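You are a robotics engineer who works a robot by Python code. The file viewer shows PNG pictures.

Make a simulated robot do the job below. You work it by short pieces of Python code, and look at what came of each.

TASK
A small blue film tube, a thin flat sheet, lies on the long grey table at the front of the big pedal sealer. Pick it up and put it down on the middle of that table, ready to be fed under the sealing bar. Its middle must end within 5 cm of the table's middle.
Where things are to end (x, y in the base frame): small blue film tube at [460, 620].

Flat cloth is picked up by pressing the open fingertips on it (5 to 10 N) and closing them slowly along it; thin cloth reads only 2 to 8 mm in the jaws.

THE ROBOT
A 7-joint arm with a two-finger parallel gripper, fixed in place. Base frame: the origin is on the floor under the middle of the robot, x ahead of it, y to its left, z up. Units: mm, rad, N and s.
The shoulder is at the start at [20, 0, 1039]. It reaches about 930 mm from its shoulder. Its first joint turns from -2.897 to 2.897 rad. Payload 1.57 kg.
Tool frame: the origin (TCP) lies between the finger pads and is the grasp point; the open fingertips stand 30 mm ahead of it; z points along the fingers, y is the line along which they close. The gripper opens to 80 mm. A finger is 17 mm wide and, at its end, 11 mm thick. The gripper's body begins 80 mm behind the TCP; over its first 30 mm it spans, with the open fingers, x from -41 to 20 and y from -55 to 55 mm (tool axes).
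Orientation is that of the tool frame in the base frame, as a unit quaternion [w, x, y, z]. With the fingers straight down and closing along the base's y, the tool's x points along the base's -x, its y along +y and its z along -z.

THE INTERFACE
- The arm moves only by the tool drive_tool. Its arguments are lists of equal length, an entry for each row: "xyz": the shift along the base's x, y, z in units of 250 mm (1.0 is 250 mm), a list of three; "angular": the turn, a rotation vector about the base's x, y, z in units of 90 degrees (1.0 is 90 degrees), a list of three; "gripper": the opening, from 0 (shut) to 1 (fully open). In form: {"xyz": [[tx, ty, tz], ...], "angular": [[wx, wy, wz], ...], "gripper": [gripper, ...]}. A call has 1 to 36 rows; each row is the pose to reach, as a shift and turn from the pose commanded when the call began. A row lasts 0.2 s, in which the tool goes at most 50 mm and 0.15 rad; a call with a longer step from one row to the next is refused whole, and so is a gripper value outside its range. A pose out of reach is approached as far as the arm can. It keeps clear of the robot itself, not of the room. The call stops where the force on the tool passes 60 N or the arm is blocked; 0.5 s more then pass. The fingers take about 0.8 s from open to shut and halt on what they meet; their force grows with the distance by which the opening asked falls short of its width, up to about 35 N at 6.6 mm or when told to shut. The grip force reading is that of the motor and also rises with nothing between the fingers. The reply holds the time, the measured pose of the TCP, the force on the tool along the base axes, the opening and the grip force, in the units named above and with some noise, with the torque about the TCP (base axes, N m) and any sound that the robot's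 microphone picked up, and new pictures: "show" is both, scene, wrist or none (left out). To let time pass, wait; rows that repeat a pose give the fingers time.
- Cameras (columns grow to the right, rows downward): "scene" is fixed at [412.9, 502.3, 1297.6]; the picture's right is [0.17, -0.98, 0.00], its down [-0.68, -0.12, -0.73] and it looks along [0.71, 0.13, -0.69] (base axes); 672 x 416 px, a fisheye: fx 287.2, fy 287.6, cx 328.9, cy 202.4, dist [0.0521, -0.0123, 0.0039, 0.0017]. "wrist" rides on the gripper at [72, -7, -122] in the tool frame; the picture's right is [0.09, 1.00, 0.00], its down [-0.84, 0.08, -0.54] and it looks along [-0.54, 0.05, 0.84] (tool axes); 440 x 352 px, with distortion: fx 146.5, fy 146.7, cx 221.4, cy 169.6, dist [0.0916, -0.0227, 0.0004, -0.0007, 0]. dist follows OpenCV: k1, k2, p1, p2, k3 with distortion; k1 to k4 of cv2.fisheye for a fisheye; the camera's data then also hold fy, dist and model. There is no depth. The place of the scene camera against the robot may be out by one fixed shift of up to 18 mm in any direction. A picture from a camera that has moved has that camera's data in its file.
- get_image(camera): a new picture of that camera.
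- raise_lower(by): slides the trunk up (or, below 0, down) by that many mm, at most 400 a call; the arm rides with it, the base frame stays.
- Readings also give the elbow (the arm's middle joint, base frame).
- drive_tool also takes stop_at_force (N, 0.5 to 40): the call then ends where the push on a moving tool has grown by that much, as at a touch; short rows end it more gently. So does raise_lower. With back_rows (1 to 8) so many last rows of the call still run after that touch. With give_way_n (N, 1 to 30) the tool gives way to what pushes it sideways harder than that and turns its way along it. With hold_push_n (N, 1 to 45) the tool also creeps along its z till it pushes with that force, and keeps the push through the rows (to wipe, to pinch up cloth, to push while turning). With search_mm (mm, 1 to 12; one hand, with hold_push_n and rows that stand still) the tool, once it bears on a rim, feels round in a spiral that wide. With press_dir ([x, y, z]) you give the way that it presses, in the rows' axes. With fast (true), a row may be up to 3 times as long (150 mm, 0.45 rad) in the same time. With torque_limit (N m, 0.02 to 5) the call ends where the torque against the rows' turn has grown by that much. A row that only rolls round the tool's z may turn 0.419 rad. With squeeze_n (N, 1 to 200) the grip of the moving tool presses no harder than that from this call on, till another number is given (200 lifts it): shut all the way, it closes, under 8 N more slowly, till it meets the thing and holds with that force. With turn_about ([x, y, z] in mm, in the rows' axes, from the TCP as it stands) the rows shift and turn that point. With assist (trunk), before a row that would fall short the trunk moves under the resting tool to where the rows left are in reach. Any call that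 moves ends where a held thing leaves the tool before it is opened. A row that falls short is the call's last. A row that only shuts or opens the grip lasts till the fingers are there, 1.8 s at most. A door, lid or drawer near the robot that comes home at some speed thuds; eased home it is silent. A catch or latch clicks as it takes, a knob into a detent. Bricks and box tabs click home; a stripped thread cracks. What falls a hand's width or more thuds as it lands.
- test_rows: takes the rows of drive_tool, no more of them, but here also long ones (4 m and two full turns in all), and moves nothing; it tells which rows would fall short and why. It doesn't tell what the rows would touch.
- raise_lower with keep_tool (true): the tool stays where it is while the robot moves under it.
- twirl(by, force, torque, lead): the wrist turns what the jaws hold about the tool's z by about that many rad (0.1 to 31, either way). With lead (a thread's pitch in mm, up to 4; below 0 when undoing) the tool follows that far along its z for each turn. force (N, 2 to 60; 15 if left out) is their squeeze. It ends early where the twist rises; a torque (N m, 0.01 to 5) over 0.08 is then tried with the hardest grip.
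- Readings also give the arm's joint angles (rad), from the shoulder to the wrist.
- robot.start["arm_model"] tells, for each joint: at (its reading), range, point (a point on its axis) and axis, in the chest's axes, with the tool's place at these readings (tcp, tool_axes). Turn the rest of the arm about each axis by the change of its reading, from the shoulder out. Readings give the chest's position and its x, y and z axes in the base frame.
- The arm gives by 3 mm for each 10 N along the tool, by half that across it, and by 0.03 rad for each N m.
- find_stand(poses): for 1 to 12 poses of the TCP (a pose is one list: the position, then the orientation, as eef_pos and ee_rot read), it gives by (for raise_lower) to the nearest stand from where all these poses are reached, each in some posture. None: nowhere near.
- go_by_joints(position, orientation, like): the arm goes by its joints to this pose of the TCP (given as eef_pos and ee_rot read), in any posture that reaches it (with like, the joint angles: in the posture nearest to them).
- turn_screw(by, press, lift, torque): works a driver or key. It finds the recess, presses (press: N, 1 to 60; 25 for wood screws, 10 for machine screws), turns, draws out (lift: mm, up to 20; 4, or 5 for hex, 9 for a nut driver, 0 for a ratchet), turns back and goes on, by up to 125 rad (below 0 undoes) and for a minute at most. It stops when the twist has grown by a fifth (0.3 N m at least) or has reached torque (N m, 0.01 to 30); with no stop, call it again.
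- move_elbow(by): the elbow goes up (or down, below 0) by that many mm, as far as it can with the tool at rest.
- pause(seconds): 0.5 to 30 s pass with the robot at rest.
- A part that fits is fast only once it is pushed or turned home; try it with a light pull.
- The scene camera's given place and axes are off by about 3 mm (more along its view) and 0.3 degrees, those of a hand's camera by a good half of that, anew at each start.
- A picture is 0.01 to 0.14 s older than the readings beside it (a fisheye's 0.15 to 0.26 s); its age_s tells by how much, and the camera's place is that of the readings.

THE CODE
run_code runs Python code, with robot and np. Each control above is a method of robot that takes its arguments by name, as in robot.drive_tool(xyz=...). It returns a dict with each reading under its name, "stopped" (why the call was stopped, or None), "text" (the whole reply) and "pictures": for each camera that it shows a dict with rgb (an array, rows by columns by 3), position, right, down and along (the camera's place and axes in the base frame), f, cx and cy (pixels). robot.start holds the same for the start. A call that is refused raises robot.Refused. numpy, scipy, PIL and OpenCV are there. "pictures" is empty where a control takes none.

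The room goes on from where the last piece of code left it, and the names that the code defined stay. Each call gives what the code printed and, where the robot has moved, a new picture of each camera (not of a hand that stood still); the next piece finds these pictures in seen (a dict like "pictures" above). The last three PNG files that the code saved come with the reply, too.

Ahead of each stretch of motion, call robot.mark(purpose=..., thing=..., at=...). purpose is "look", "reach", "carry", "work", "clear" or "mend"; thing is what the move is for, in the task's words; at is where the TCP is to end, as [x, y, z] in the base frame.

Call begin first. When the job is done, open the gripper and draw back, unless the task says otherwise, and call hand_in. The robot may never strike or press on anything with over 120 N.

Request:
begin()

```text
The code runs in /workdir/runs/start0.
time_s: 0.0
eef_pos: [465.6, 303.6, 975.2]
ee_rot: [0.0, 0.001, 1.0, 0.0]
force: [-0.4, -0.6, 0.3]
ft_torque: [0.01, 0.03, 0.0]
width: 80.0
grasp_force: 0.1
joint angles: [-0.667, 0.564, -0.099, 1.482, 0.059, 1.098, 0.555]
elbow: [195.2, 132.6, 1327.1]
trunk travel left (down, up): [-219.0, 261.0]
chest position: [-0.4, -0.4, 1038.3]
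chest axes: [[1.0, 0.0, 0.0], [0.0, 1.0, 0.0], [0.0, 0.0, 1.0]]
at 0 s; pictures: scene, wrist
```

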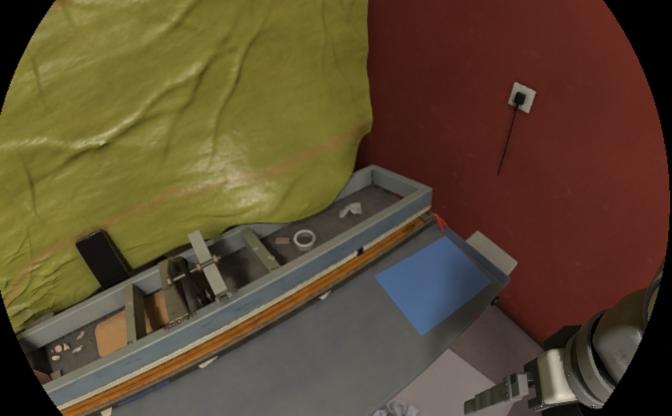

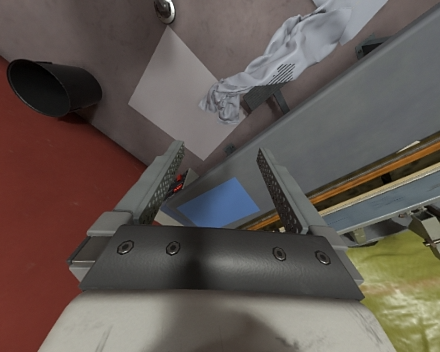

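```python
from PIL import Image
import cv2
s=robot.start
print(s.keys())
for k,v in s.items():
    if k!='pictures': print(k,v)
for c,p in s['pictures'].items():
    print(c,{k:v for k,v in p.items() if k!='rgb'})
    im=Image.fromarray(p['rgb']); im.resize((im.width*3,im.height*3),Image.LANCZOS).save(c+'0.png')
```

```text
dict_keys(['stopped', 'text', 'time_s', 'eef_pos', 'ee_rot', 'force', 'ft_torque', 'width', 'grasp_force', 'joint angles', 'elbow', 'trunk travel left (down, up)', 'chest position', 'chest axes', 'pictures', 'arm_model'])
stopped None
text time_s: 0.0
eef_pos: [465.6, 303.6, 975.2]
ee_rot: [0.0, 0.001, 1.0, 0.0]
force: [-0.4, -0.6, 0.3]
ft_torque: [0.01, 0.03, 0.0]
width: 80.0
grasp_force: 0.1
joint angles: [-0.667, 0.564, -0.099, 1.482, 0.059, 1.098, 0.555]
elbow: [195.2, 132.6, 1327.1]
trunk travel left (down, up): [-219.0, 261.0]
chest position: [-0.4, -0.4, 1038.3]
chest axes: [[1.0, 0.0, 0.0], [0.0, 1.0, 0.0], [0.0, 0.0, 1.0]]
time_s 0.0
eef_pos [465.6, 303.6, 975.2]
ee_rot [0.0, 0.001, 1.0, 0.0]
force [-0.4, -0.6, 0.3]
ft_torque [0.01, 0.03, 0.0]
width 80.0
grasp_force 0.1
joint angles [-0.667, 0.564, -0.099, 1.482, 0.059, 1.098, 0.555]
elbow [195.2, 132.6, 1327.1]
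trunk travel left (down, up) [-219.0, 261.0]
chest position [-0.4, -0.4, 1038.3]
chest axes [[1.0, 0.0, 0.0], [0.0, 1.0, 0.0], [0.0, 0.0, 1.0]]
arm_model {'at': [-0.66706, 0.56392, -0.09983, 1.48248, 0.05986, 1.09816, 0.55519], 'range': [[-2.86234, 2.86234], [-1.46608, 2.05949], [-2.56563, 2.56563], [0.03491, 2.56563], [-2.86234, 2.86234], [-2.00713, 2.00713], [-3.00197, 3.00197]], 'point': [[20.0, 0.0, -140.0], [20.0, 0.0, 0.0], [65.4, 35.7, 91.3], [195.9, 134.2, 286.1], [290.3, 195.2, 266.9], [465.3, 303.7, 161.7], [465.3, 303.7, 91.7]], 'axis': [[0.0, 0.0, -1.0], [-0.6186, 0.7857, 0.0], [0.42, 0.3307, 0.8451], [-0.5494, 0.8339, -0.0533], [0.7566, 0.4694, -0.4552], [-0.5272, 0.8497, 0.0], [0.0001, 0.0, -1.0]], 'slides': [False, False, False, False, False, False, False], 'tcp': [465.3, 303.7, -63.3], 'tool_axes': [[-1.0, -0.0002, -0.0001], [-0.0002, 1.0, 0.0], [0.0001, 0.0, -1.0]]}
scene {'position': array([ 412.9,  502.3, 1297.6]), 'right': array([ 0.1734, -0.9849,  0.    ]), 'down': array([-0.6777, -0.1193, -0.7256]), 'along': array([ 0.7146,  0.1258, -0.6882]), 'f': 287.2, 'cx': 328.9, 'cy': 202.4, 'fy': 287.6, 'dist': array([ 0.0521, -0.0123,  0.0039,  0.0017]), 'model': 'fisheye', 'age_s': 0.174}
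wrist {'position': array([ 392.9,  297.1, 1097.7]), 'right': array([-9.300e-02,  9.956e-01,  9.000e-04]), 'down': array([0.8367, 0.0776, 0.5422]), 'along': array([ 0.5397,  0.0512, -0.8402]), 'f': 146.5, 'cx': 221.4, 'cy': 169.6, 'fy': 146.7, 'dist': array([ 0.0916, -0.0227,  0.0004, -0.0007,  0.    ]), 'model': 'radial', 'age_s': 0.047}
at 0 s; pictures: wrist0.png
```

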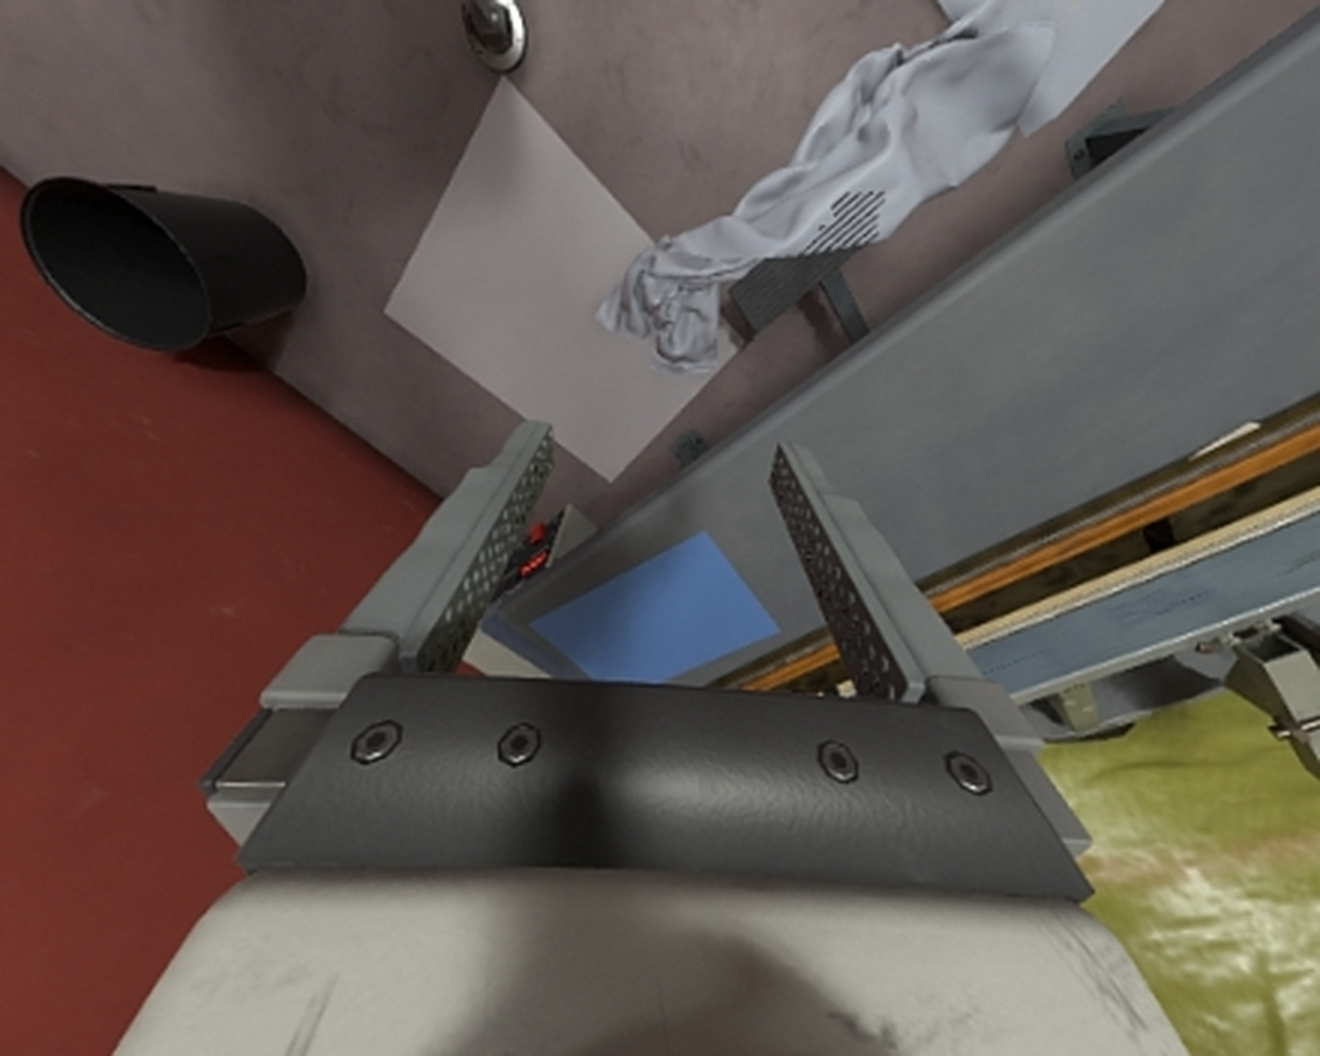

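View /workdir/runs/start0/scene0.png

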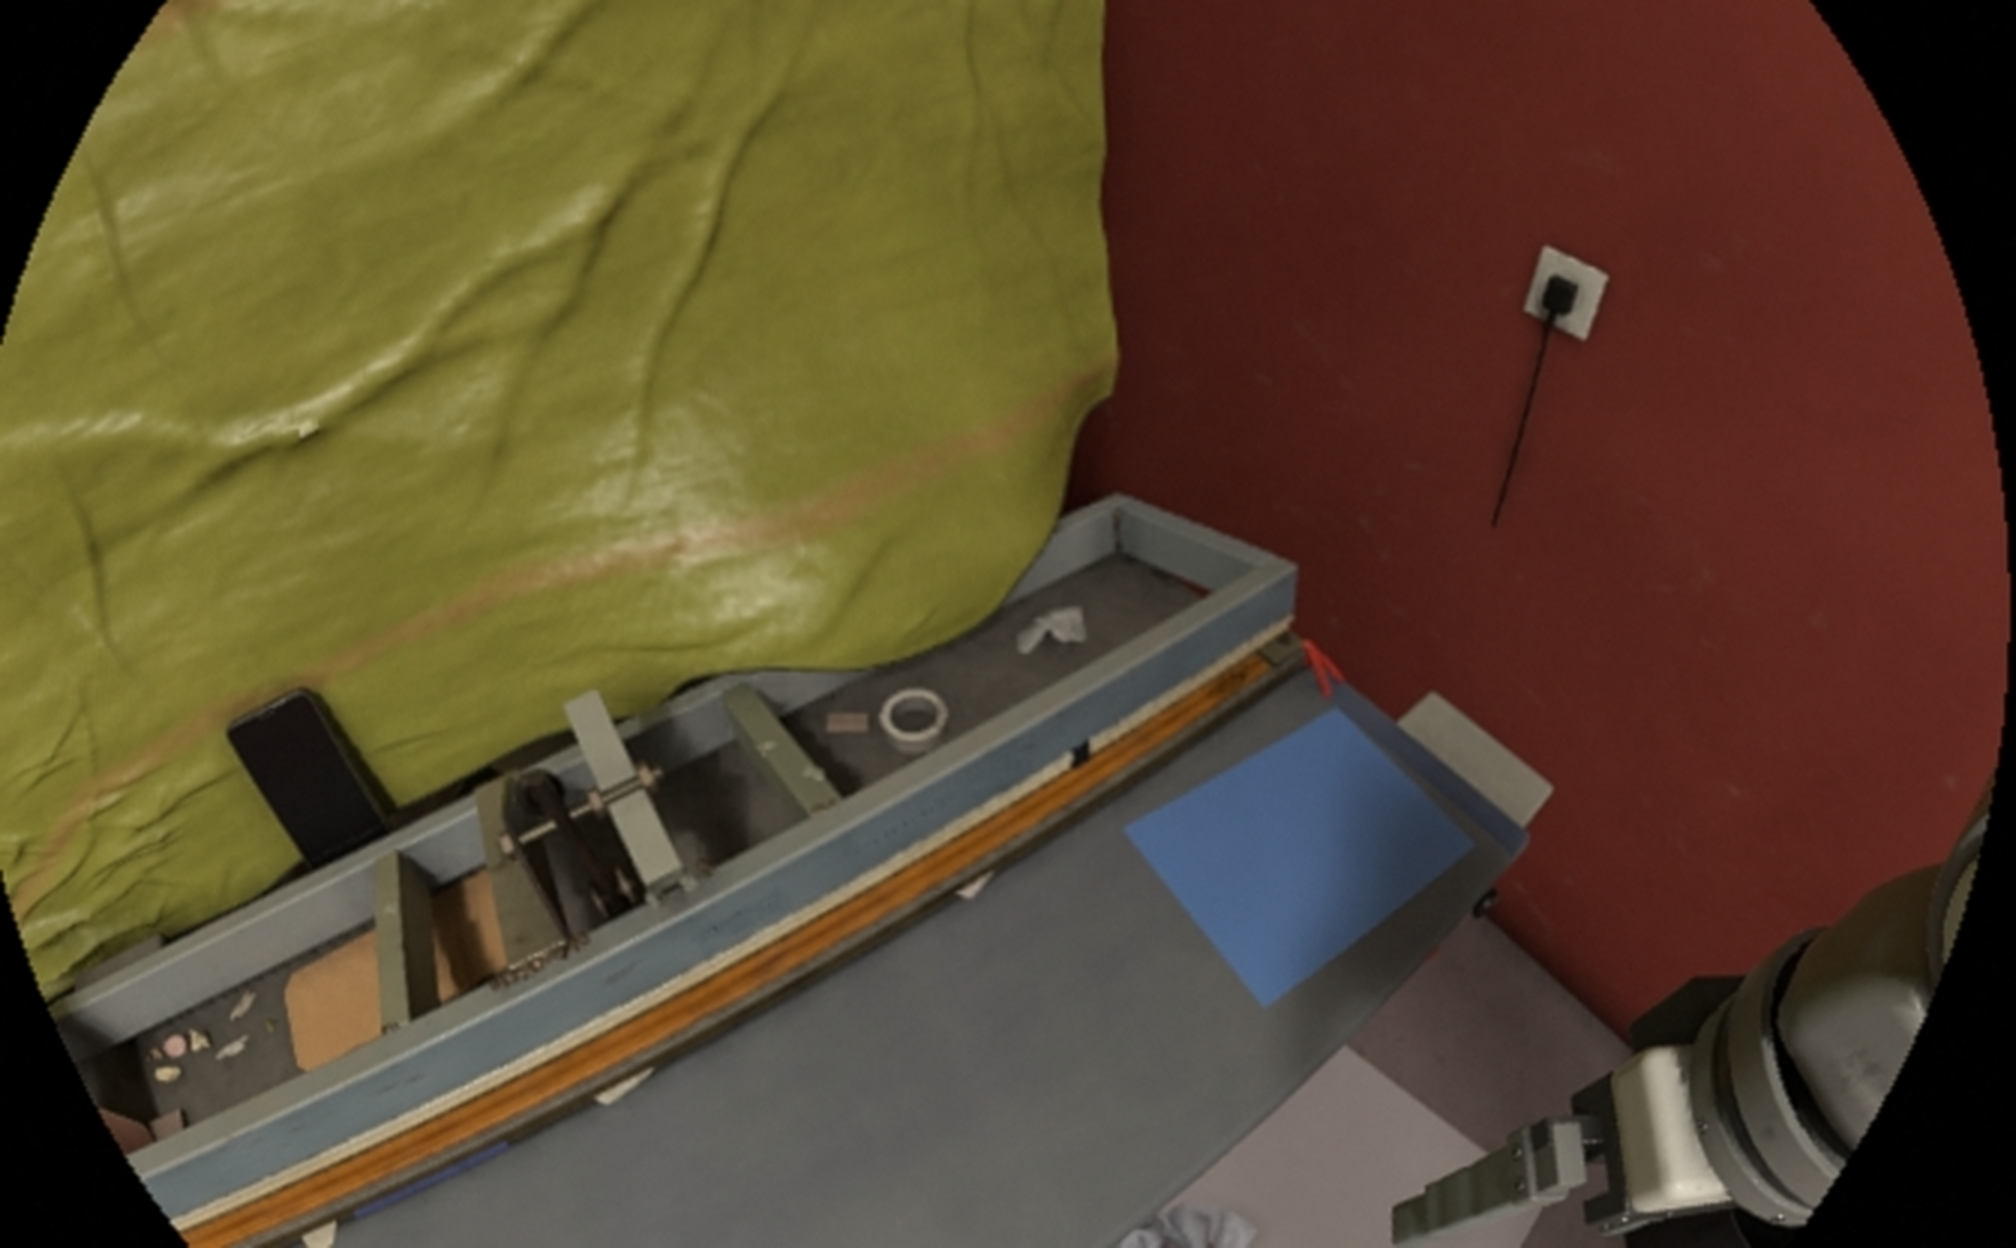

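```python
def Kof(p): return np.array([[p['f'],0,p['cx']],[0,p.get('fy',p['f']),p['cy']],[0,0,1.]])
def ray(p,u,v):
    pt=np.array([[[u,v]]],float)
    if p['model']=='fisheye':
        x=(u-p['cx'])/p['f']; y=(v-p['cy'])/p['fy']; td=np.hypot(x,y); t=td; k=p['dist']
        for i in range(50):
            t=td/(1+k[0]*t**2+k[1]*t**4+k[2]*t**6+k[3]*t**8)
        d=np.sin(t)*(x/td*p['right']+y/td*p['down'])+np.cos(t)*p['along']
    else:
        x,y=cv2.undistortPointsIter(pt,Kof(p),np.array(p['dist']),None,None,(3,200,1e-9))[0,0]
        d=x*p['right']+y*p['down']+p['along']
    return np.array(p['position']),d/np.linalg.norm(d)
def proj(p,X):
    X=np.atleast_2d(np.array(X,float))-p['position']
    c=np.stack([X@p['right'],X@p['down'],X@p['along']],1)
    if p['model']=='fisheye':
        r=np.hypot(c[:,0],c[:,1]); t=np.arctan2(r,c[:,2]); k=p['dist']
        td=t*(1+k[0]*t**2+k[1]*t**4+k[2]*t**6+k[3]*t**8)
        return np.stack([p['cx']+p['f']*td*c[:,0]/r,p['cy']+p['fy']*td*c[:,1]/r],1)
    return cv2.projectPoints(c,np.zeros(3),np.zeros(3),Kof(p),np.array(p['dist']))[0][:,0]
def tri(rs):
    A=np.zeros((3,3));b=np.zeros(3)
    for o,d in rs:
        M=np.eye(3)-np.outer(d,d);A+=M;b+=M@o
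    X=np.linalg.solve(A,b)
    return X,[np.linalg.norm(np.cross(X-o,d)) for o,d in rs]
def onz(p,u,v,z):
    o,d=ray(p,u,v); return o+d*(z-o[2])/d[2]
f3=lambda u,v:((u+.5)/3-.5,(v+.5)/3-.5)
S0=s['pictures']['scene'];W0=s['pictures']['wrist']
np.set_printoptions(precision=1,suppress=True)
for n,a,b in [('A',(1125,830),(780,631)),('C',(1473,845),(532,624)),('D',(1267,1006),(707,532)),('tape',(1080,753),(1158,535))]:
    print(n,tri([ray(S0,*f3(*a)),ray(W0,*f3(*b))]))
print(proj(S0,[[465.6,303.6+45,945.2],[465.6,303.6-45,945.2],[460,620,750]])*3)
```

```text
A (array([762. , 460.8, 753.5]), [np.float64(0.23537186282749037), np.float64(0.2353718628275041)])
C (array([777.1, 184.8, 754.6]), [np.float64(1.896620196615377), np.float64(1.8966201966154643)])
D (array([630.6, 358.2, 762.6]), [np.float64(1.4078841478084096), np.float64(1.4078841478084143)])
tape (array([ 538.9,  494.6, 1004.3]), [np.float64(77.91395723584705), np.float64(77.91395723584682)])
[[1400.8 1222.9]
 [1592.4 1213.5]
 [ 802.4 1209.1]]
at 0 s; pictures: none, as the robot has not moved
```

```python
def topview(p,z,x0=0,x1=1100,y0=0,y1=1100,res=1.0,marks=()):
    xs=np.arange(x1,x0,-res); ys=np.arange(y1,y0,-res)
    X,Y=np.meshgrid(xs,ys,indexing='ij')
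    P=np.stack([X.ravel(),Y.ravel(),np.full(X.size,z)],1)
    uv=proj(p,P).astype(np.float32)
    c=(P-p['position']); ang=np.arccos((c@p['along'])/np.linalg.norm(c,axis=1))
    if p['model']!='fisheye': uv[ang>1.1]=-1
    im=cv2.remap(p['rgb'],uv[:,0].reshape(X.shape),uv[:,1].reshape(X.shape),cv2.INTER_CUBIC)
    im=im.copy()
    for g in range(0,1300,100):
        r=int((x1-g)/res); c=int((y1-g)/res)
        if 0<=r<im.shape[0]: cv2.putText(im,'x%d'%g,(0,r),0,0.4,(255,255,0))
        if 0<=c<im.shape[1]: cv2.putText(im,'y%d'%g,(c,12),0,0.4,(255,255,0))
        for h in range(0,1300,100): cv2.circle(im,(int((y1-h)/res),r),1,(255,255,0),-1)
    for m in marks: cv2.circle(im,(int((y1-m[1])/res),int((x1-m[0])/res)),5,(255,0,0),1)
    return im
for z in (750,757,765):
    cs=np.array([onz(S0,*f3(*a),z) for a in [(1125,830),(1336,708),(1473,845),(1267,1006)]])
    print(z,cs,cs.mean(0),[np.linalg.norm(cs[i]-cs[i-1]) for i in range(4)])
    print(np.array([onz(W0,*f3(*a),z) for a in [(780,631),(532,624),(707,532)]]))
Image.fromarray(topview(S0,757,marks=[(460,620)])).save('tS.png')
Image.fromarray(topview(W0,757,marks=[(460,620)])).save('tW.png')
```

```text
750 [[764.1 460.7 750. ]
 [910.6 285.1 750. ]
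 [781.8 180.2 750. ]
 [637.1 354.  750. ]] [773.4 320.  750. ] [np.float64(165.86586758206934), np.float64(228.73799862334914), np.float64(166.1928334316948), np.float64(226.14095918662355)]
[[766.1 462.4 750. ]
 [780.1 185.  750. ]
 [638.  361.1 750. ]]
757 [[759.6 461.2 757. ]
 [904.3 287.9 757. ]
 [777.1 184.3 757. ]
 [634.2 355.9 757. ]] [768.8 322.3 757. ] [np.float64(163.74559535220357), np.float64(225.81402858981488), np.float64(164.06838157993832), np.float64(223.2501872466923)]
[[758.6 459.1 757. ]
 [772.3 187.2 757. ]
 [633.1 359.9 757. ]]
765 [[754.4 461.9 765. ]
 [897.  291.1 765. ]
 [771.7 189.  765. ]
 [631.  358.  765. ]] [763.5 325.  765. ] [np.float64(161.3224270895), np.float64(222.47234855148966), np.float64(161.64043660650225), np.float64(219.94644788677084)]
[[750.  455.3 765. ]
 [763.4 189.8 765. ]
 [627.5 358.4 765. ]]
code3:7: RuntimeWarning: invalid value encountered in arccos
  c=(P-p['position']); ang=np.arccos((c@p['along'])/np.linalg.norm(c,axis=1))
at 0 s; pictures: tS.png, tW.png
```

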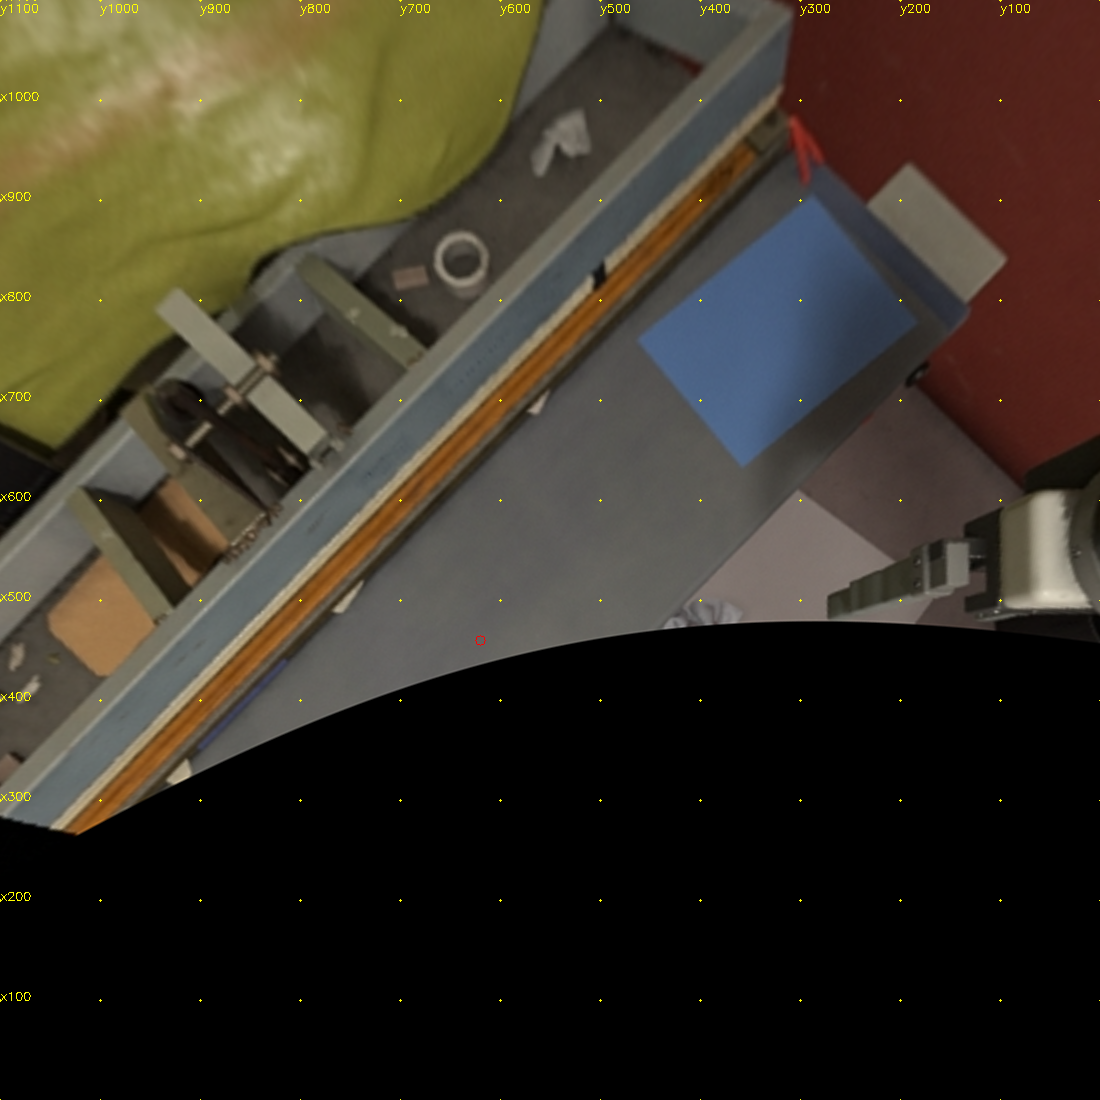

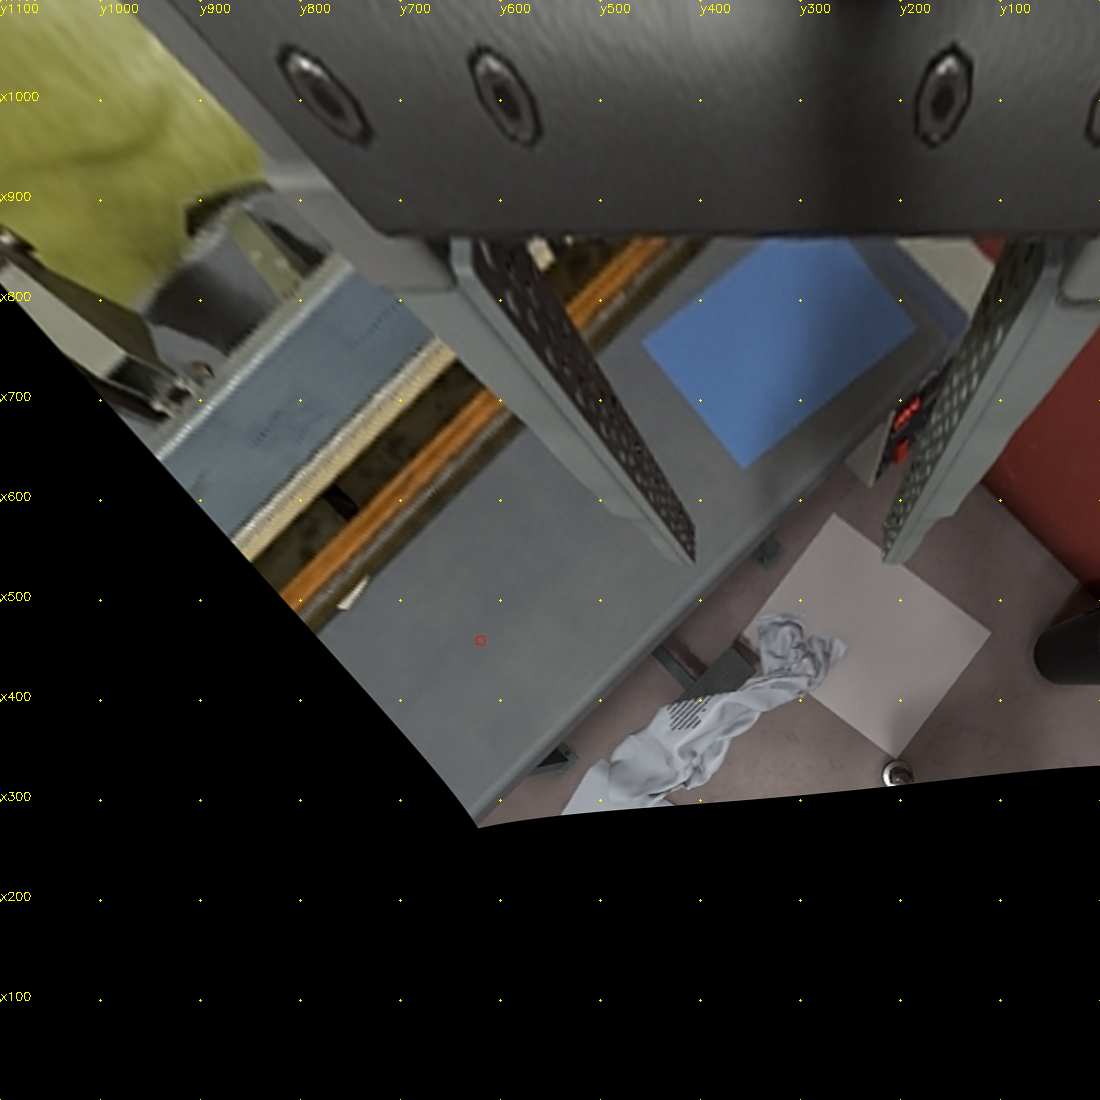

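```python
from scipy.spatial.transform import Rotation as Rot, Slerp
# wall foot
print('wall',[onz(S0,*f3(*a),0) for a in [(1490,925),(1625,1047)]],[onz(W0,*f3(*a),0) for a in [(280,378),(440,497),(5,168)]])
# bar top front edge by two planes
def plane(p,a,b):
    o,d1=ray(p,*f3(*a));_,d2=ray(p,*f3(*b)); n=np.cross(d1,d2); n/=np.linalg.norm(n); return n,n@o
def line(pl1,pl2,ys=(300,500,700)):
    return [np.linalg.solve(np.array([pl1[0],pl2[0],[0,1,0]]),[pl1[1],pl2[1],y]) for y in ys]
print('bar top',line(plane(S0,(1295,570),(700,912)),plane(W0,(1015,693),(1315,582))))
print('front edge',line(plane(S0,(1450,935),(1170,1200)),plane(W0,(620,515),(1300,25))))
print('back edge',line(plane(S0,(1250,705),(540,1133)),plane(W0,(925,580),(1310,395))))
def Rtool(az,tilt):
    az=np.radians(az);t=np.radians(tilt)
    h=np.array([np.cos(az),np.sin(az),0]); y=np.array([-np.sin(az),np.cos(az),0])
    z=np.sin(t)*h+np.array([0,0,-np.cos(t)]); x=np.cross(y,z)
    return Rot.from_matrix(np.stack([x,y,z],1))
def q2R(q): return Rot.from_quat([q[1],q[2],q[3],q[0]])
def R2q(R): q=R.as_quat(); return [q[3],q[0],q[1],q[2]]
cmdP=np.array(s['eef_pos']);cmdR=q2R(s['ee_rot'])
def rows(Ps,Rs,gs):
    return dict(xyz=[((np.array(P)-cmdP)/250).tolist() for P in Ps],angular=[((R*cmdR.inv()).as_rotvec()/(np.pi/2)).tolist() for R in Rs],gripper=[float(g) for g in gs])
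for tilt in (20,25,28,30,35):
    R=Rtool(40,tilt); tip=np.array([737,360,757]); P=tip-R.apply([8.5,0,30])
    print(tilt,P,robot.test_rows(**rows([P+[0,0,70],P,P-[0,0,10]],[R]*3,[1]*3))['text'])
```

```text
wall [array([1119.6, -267. ,    0. ]), array([ 888.6, -505.8,    0. ])] [array([ 811.8, -580.5,    0. ]), array([1114. , -279.7,    0. ]), array([ 456.4, -931.2,    0. ])]
bar top [array([987.3, 300. , 876.3]), array([787. , 500. , 871.6]), array([586.7, 700. , 866.9])]
front edge [array([613.4, 300. , 732.2]), array([412.5, 500. , 737.3]), array([211.7, 700. , 742.4])]
back edge [array([962.2, 300. , 757.4]), array([757.8, 500. , 756.4]), array([553.3, 700. , 755.4])]
20 [735.3 358.5 788.1] would fall short: row 1, 2, 3 (row 1: the arm is stretched; short by 32.0 mm and 0.087 rad; no clear posture reaches the last pose from here; it does with the tool turned by [0.332, -0.401, 0.0] rad about the base axes; with assist the robot looks for a place from which the rows are in reach)
25 [733.2 356.8 787.8] would fall short: row 2, 3 (row 2: the arm is stretched; short by 12.0 mm and 0.0 rad; the last pose is in reach with the trunk moved by -50.0 mm; with assist the robot looks for a place from which the rows are in reach)
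28 [732.  355.8 787.5] every row is in reach
30 [731.1 355.1 787.2] every row is in reach
35 [729.2 353.4 786.4] every row is in reach
at 0 s; pictures: scene, wrist
```

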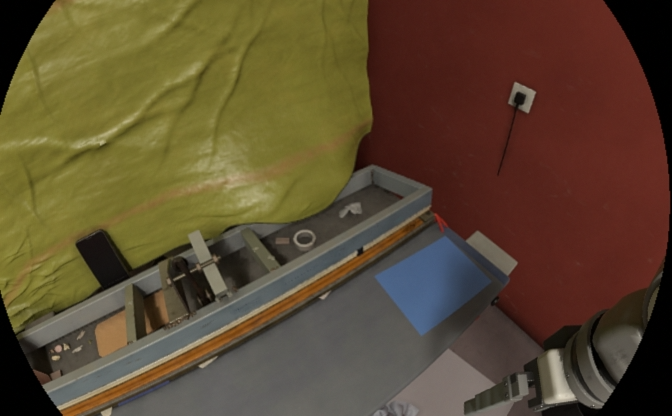

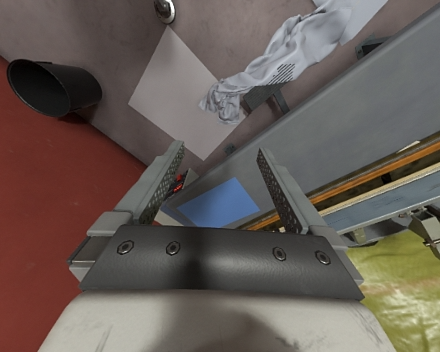

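```python
def smooth(n):
    t=np.arange(1,n+1)/n; return t*t*(3-2*t)
def go(P,R,g,n,**kw):
    global cmdP,cmdR
    P=np.array(P,float); ss=smooth(n); sl=Slerp([0,1],Rot.concatenate([cmdR,R]))
    r=robot.drive_tool(**rows([cmdP+(P-cmdP)*t for t in ss],[sl(min(t,1)) for t in ss],[g]*n),**kw)
    cmdP,cmdR=P,R
    print(r['text']); return r
Rg=Rtool(40,31); tipoff=np.array([8.5,0,30]); tipG=np.array([735.,359,757])
Pg=tipG-Rg.apply(tipoff)
robot.mark(purpose='reach',thing='small blue film tube',at=Pg.tolist())
r=go(Pg+[0,0,40],Rg,1,12)
```

```text
time_s: 2.8
eef_pos: [727.8, 354.9, 828.6]
ee_rot: [0.25, -0.329, 0.906, 0.091]
force: [0.1, 0.0, 0.2]
ft_torque: [0.02, 0.02, -0.04]
width: 80.0
grasp_force: 0.0
joint angles: [-0.361, 1.253, 0.185, 0.719, -0.017, 0.658, -0.312]
elbow: [348.0, 131.5, 1117.9]
joints allow a turn about the tool's z of: [3.665, -2.967]
trunk travel left (down, up): [-219.0, 261.0]
chest position: [-0.3, -0.3, 1038.3]
chest axes: [[1.0, 0.0, -0.0001], [0.0, 1.0, -0.0001], [0.0001, 0.0001, 1.0]]
at 3 s; pictures: scene, wrist
```

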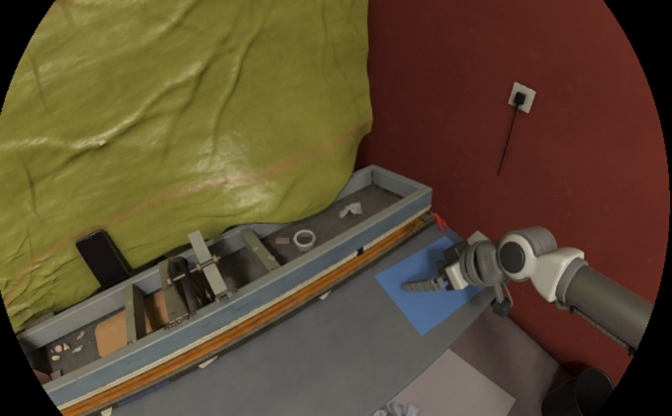

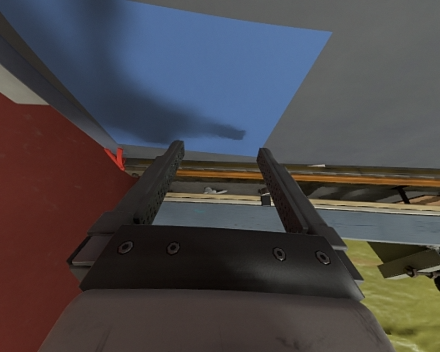

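```python
W1=seen['wrist'];S1=seen['scene']
def big(p,name,k=3,box=None,pts=()):
    im=p['rgb']; im=cv2.resize(im,None,fx=k,fy=k,interpolation=cv2.INTER_CUBIC)
    for X in pts:
        u,v=proj(p,X)[0]; cv2.circle(im,(int((u+.5)*k),int((v+.5)*k)),3,(255,0,0),-1)
    if box: im=im[box[1]*k:box[3]*k,box[0]*k:box[2]*k]
    Image.fromarray(im).save(name)
yv=Rg.apply([0,1,0])
big(W1,'w.png',pts=[tipG+yv*a for a in (-51,-40,0,40,51)]+[[759.6,461.2,757],[634.2,355.9,757],[904.3,287.9,757]])
print(tri([ray(W1,332,32),ray(W0,*f3(707,532))]),tri([ray(W1,332,32),ray(S0,*f3(1267,1006))]))
Image.fromarray(topview(W1,757,550,1000,100,550,0.5,marks=[tipG+yv*a for a in (-51,-40,0,40,51)])).save('tW.png')
```

```text
(array([626.5, 356.8, 764. ]), [np.float64(2.038632738437507), np.float64(2.0386327384375216)]) (array([628.3, 356.6, 764.1]), [np.float64(3.149182283256939), np.float64(3.149182283257126)])
code3:7: RuntimeWarning: invalid value encountered in arccos
  c=(P-p['position']); ang=np.arccos((c@p['along'])/np.linalg.norm(c,axis=1))
at 3 s; pictures: w.png, tW.png
```

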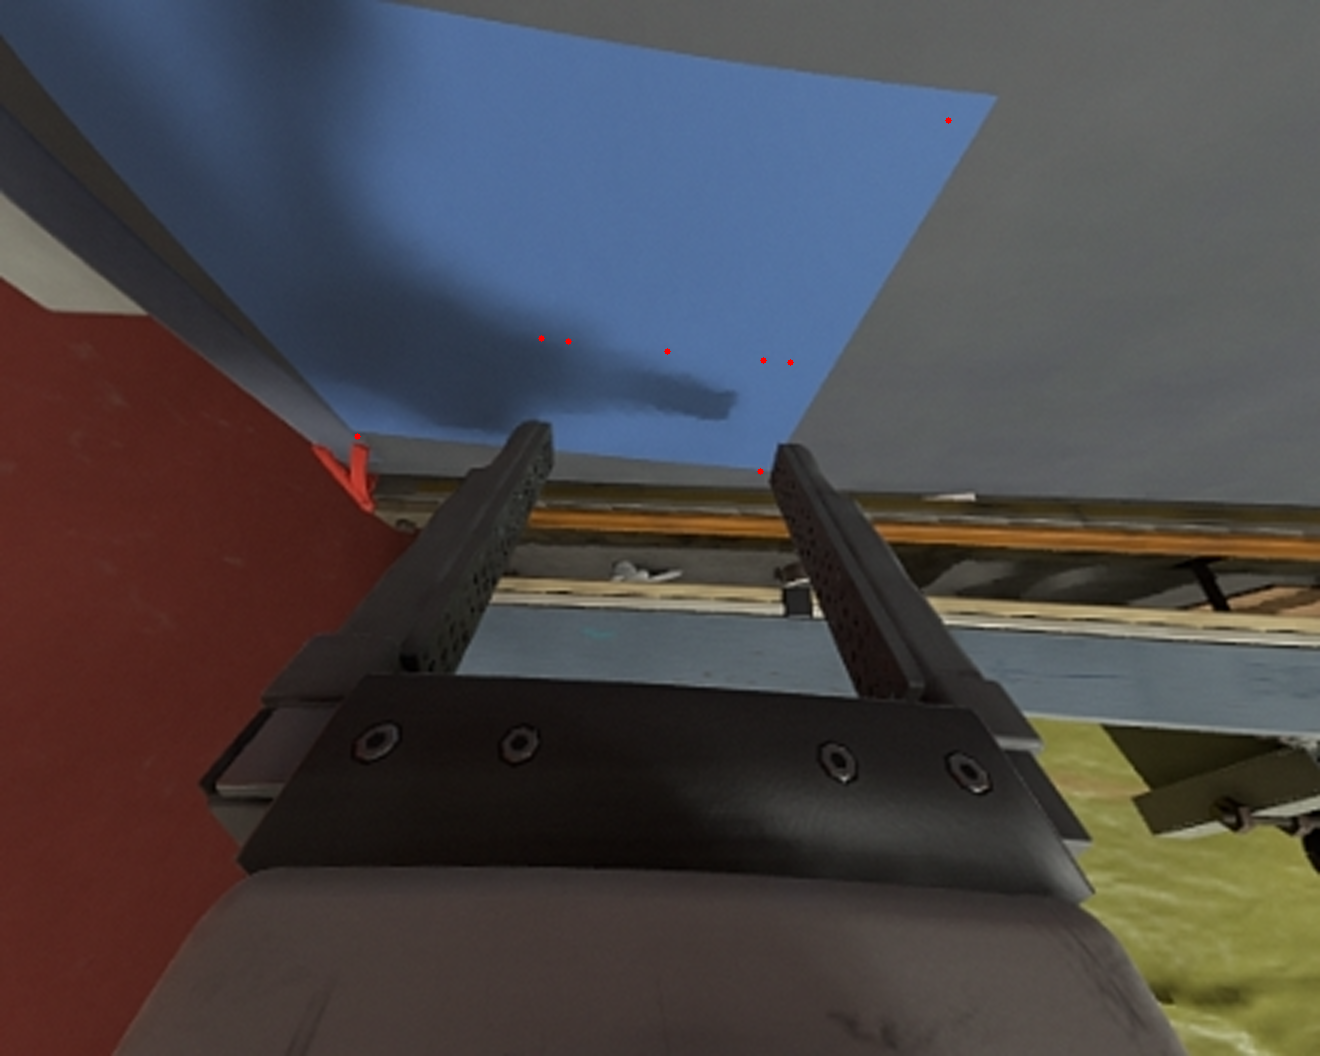

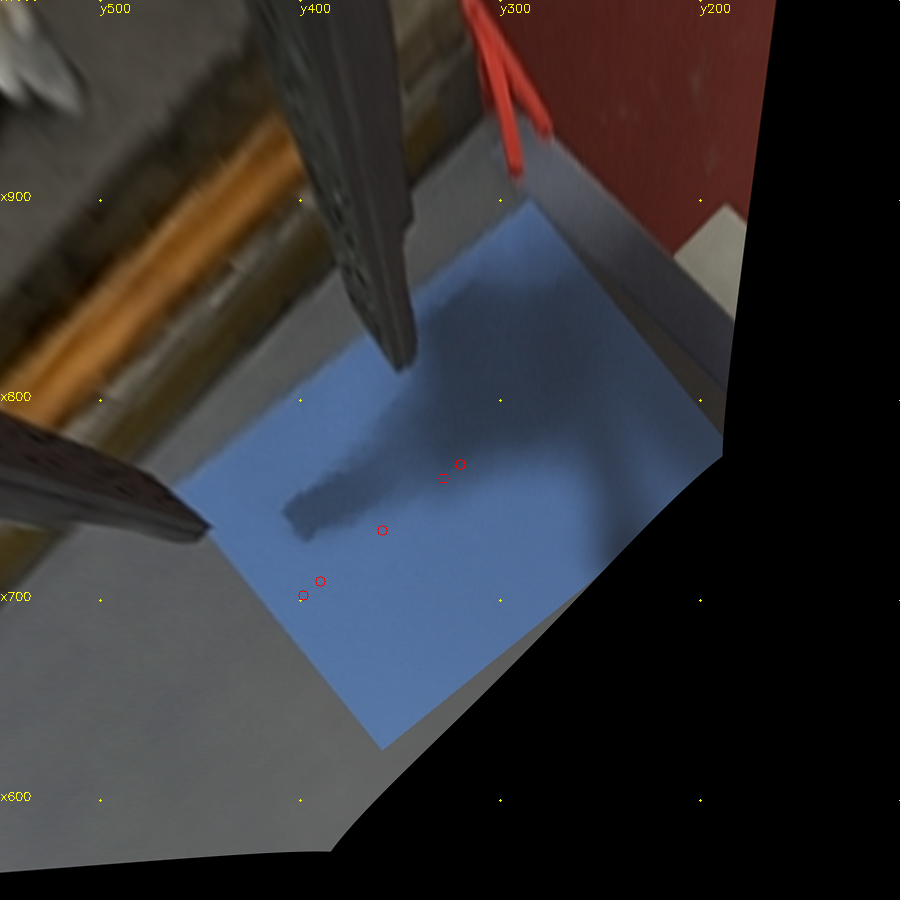

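```python
dz=[5,10,15,20,24,27]+list(np.arange(29,50,1.5))
r=robot.drive_tool(**rows([cmdP-[0,0,d] for d in dz],[Rg]*len(dz),[1]*len(dz)),stop_at_force=3)
print(r['text'])
```

```text
time_s: 6.2
eef_pos: [728.9, 354.4, 790.9]
ee_rot: [0.251, -0.328, 0.906, 0.091]
force: [-0.4, -0.1, 0.9]
ft_torque: [-0.03, 0.02, 0.04]
width: 80.0
grasp_force: 0.1
joint angles: [-0.363, 1.325, 0.187, 0.684, -0.019, 0.621, -0.321]
elbow: [352.8, 132.0, 1093.4]
joints allow a turn about the tool's z of: [3.665, -2.967]
trunk travel left (down, up): [-219.0, 261.0]
chest position: [-0.4, -0.4, 1038.3]
chest axes: [[1.0, 0.0, 0.0], [0.0, 1.0, 0.0], [0.0, 0.0, 1.0]]
stopped in row 14: the force on the tool changed by as much as was asked; the commanded pose now lies on the row's line, as far along as the tool got
at 6 s; pictures: scene, wrist
```

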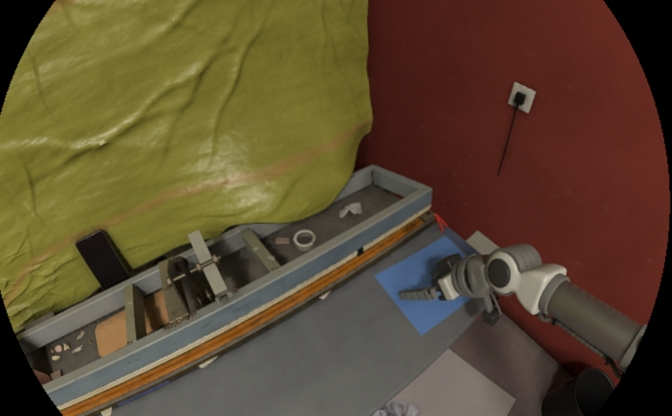

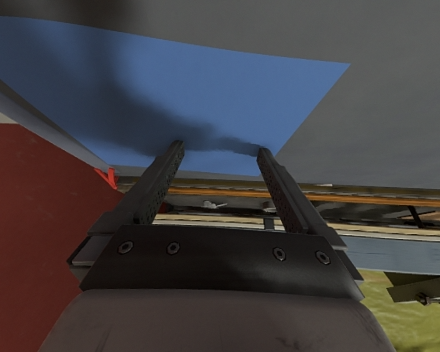

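```python
cmdP=np.array([cmdP[0],cmdP[1],r['eef_pos'][2]]); zT=790.9
W2=seen['wrist']
gs=[1]*4+list(np.linspace(1,0,15)[1:])+[0]
n=len(gs)
r=robot.drive_tool(xyz=[[0,0,0]]*n,angular=[[0,0,0]]*n,gripper=[float(g) for g in gs],hold_push_n=7,press_dir=[0,0,-1])
print(r['text'])
```

```text
time_s: 10.3
eef_pos: [728.9, 353.8, 790.0]
ee_rot: [0.256, -0.33, 0.904, 0.091]
force: [0.3, -0.3, 6.9]
mean force: [-0.15, 0.03, 6.53]
ft_torque: [0.01, -0.02, 0.0]
width: 1.7
grasp_force: 34.8
joint angles: [-0.361, 1.319, 0.188, 0.7, -0.019, 0.599, -0.326]
elbow: [353.6, 132.4, 1099.6]
joints allow a turn about the tool's z of: [3.665, -2.967]
trunk travel left (down, up): [-219.0, 261.0]
chest position: [-0.8, -0.6, 1038.3]
chest axes: [[1.0, 0.0, 0.0005], [0.0, 1.0, 0.0003], [-0.0005, -0.0003, 1.0]]
at 10 s; pictures: scene, wrist
```

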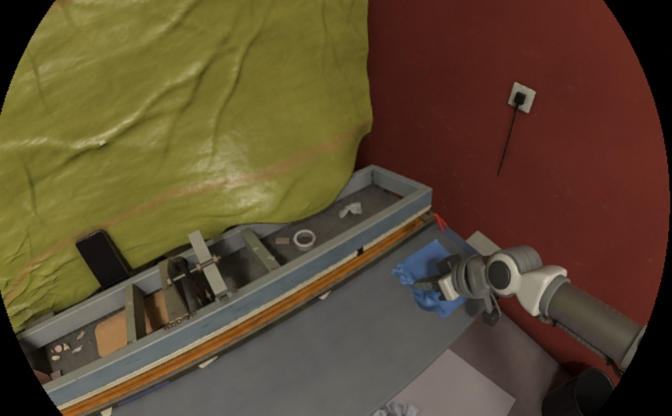

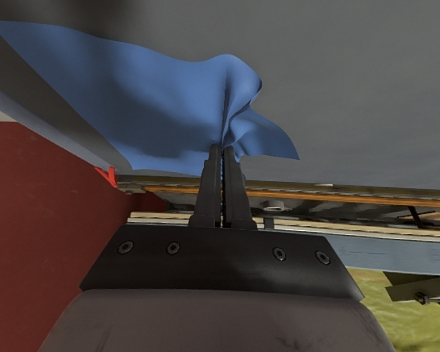

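```python
big(seen['wrist'],'w.png');big(seen['scene'],'s.png',6,(350,210,540,350))
```

```text
at 10 s; pictures: w.png, s.png
```

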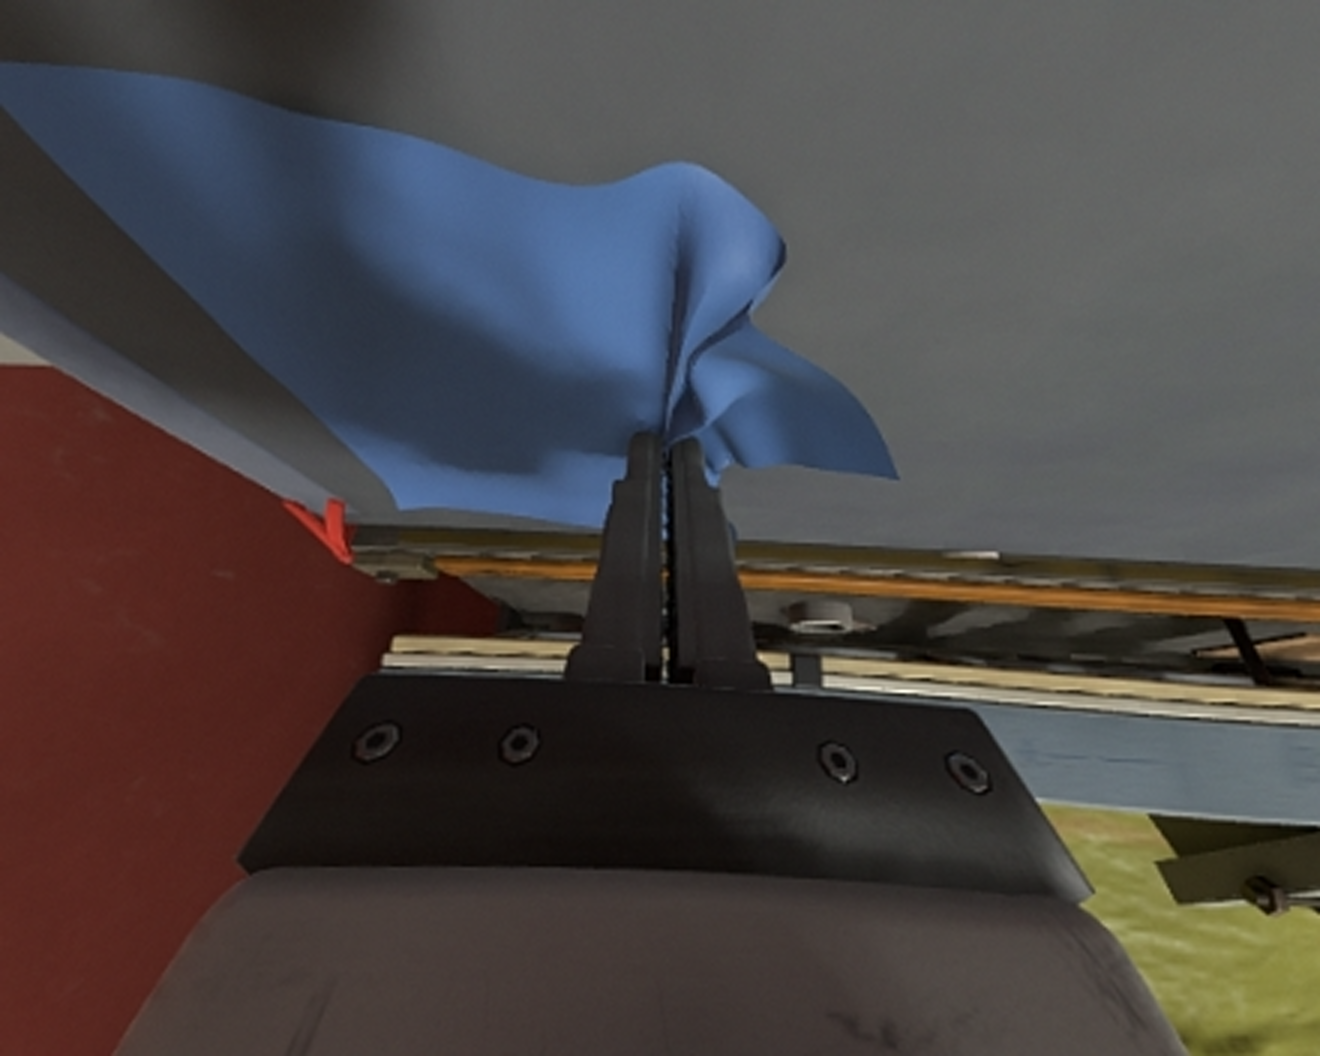

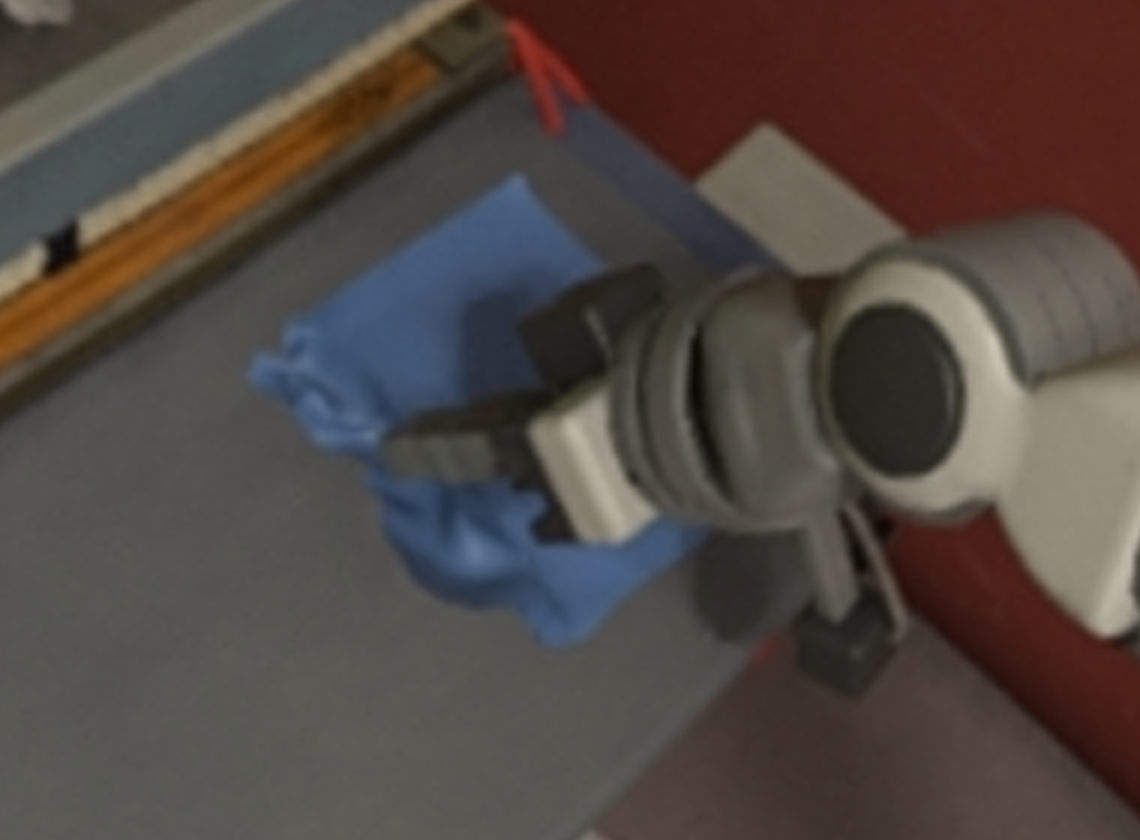

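```python
cmdP=np.array([cmdP[0],cmdP[1],788.5])
u=np.array([-1,1,0])/np.sqrt(2); h=np.array([1,1,0])/np.sqrt(2)
Rp=Rtool(45,31); off=Rp.apply(tipoff)
T=np.array([460,620,761.])
P1=T-u*240+[0,0,185]-off
def bez(pts,t):
    pts=[np.array(p,float) for p in pts]
    while len(pts)>1: pts=[a+(b-a)*t for a,b in zip(pts[:-1],pts[1:])]
    return pts[0]
n=12; ss=smooth(n); sl=Slerp([0,1],Rot.concatenate([cmdR,Rp]))
rw=rows([bez([cmdP,cmdP+[0,0,150],P1],t) for t in ss],[sl(min(t,1)) for t in ss],[0]*n)
tt=robot.test_rows(**rw)['text'];print(P1,tt)
if 'every row' in tt:
    robot.mark(purpose='carry',thing='small blue film tube',at=(T+u*48-off).tolist())
    r=robot.drive_tool(**rw);print(r['text']);cmdP,cmdR=P1,Rp
```

```text
[623.9 444.5 976.1] every row is in reach
time_s: 14.7
eef_pos: [623.9, 445.1, 974.6]
ee_rot: [0.248, -0.371, 0.889, 0.104]
force: [-0.1, 0.6, 0.7]
ft_torque: [0.01, 0.01, 0.04]
width: 1.7
grasp_force: 35.2
joint angles: [-0.529, 0.894, 0.168, 0.995, -0.047, 0.723, -0.166]
elbow: [277.7, 158.3, 1234.9]
joints allow a turn about the tool's z of: [3.665, -3.142]
trunk travel left (down, up): [-219.0, 261.0]
chest position: [-0.3, -0.4, 1038.3]
chest axes: [[1.0, 0.0, -0.0001], [0.0, 1.0, 0.0], [0.0001, 0.0, 1.0]]
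at 15 s; pictures: scene, wrist
```

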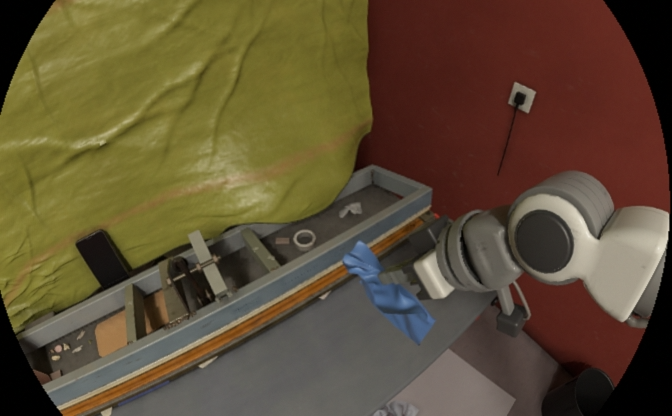

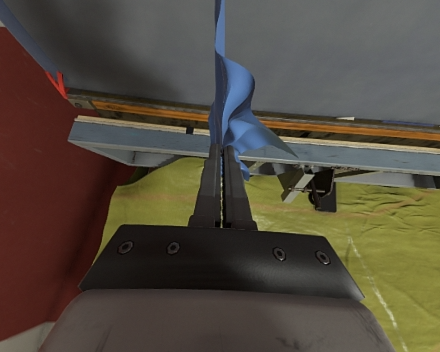

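```python
big(seen['wrist'],'w.png');big(seen['scene'],'s.png',6,(310,210,500,370))
W3=seen['wrist'];S3=seen['scene']
tipnow=cmdP+off
for uv in [(420,345),(435,321),(358,241),(343,259),(365,290)]:
    o,d=ray(S3,*uv); X=o+d*((tipnow-o)@u)/(d@u); print(uv,(X-tipnow)@h,X[2]-tipnow[2])
```

```text
(420, 345) -84.73969772346238 -72.6109896543062
(435, 321) -80.87135447740393 12.441325611930552
(358, 241) 79.00334721114515 16.896629904479596
(343, 259) 111.2854081528982 -66.66166632419981
(365, 290) 46.95164448607651 -85.45283561617373
at 15 s; pictures: w.png, s.png
```

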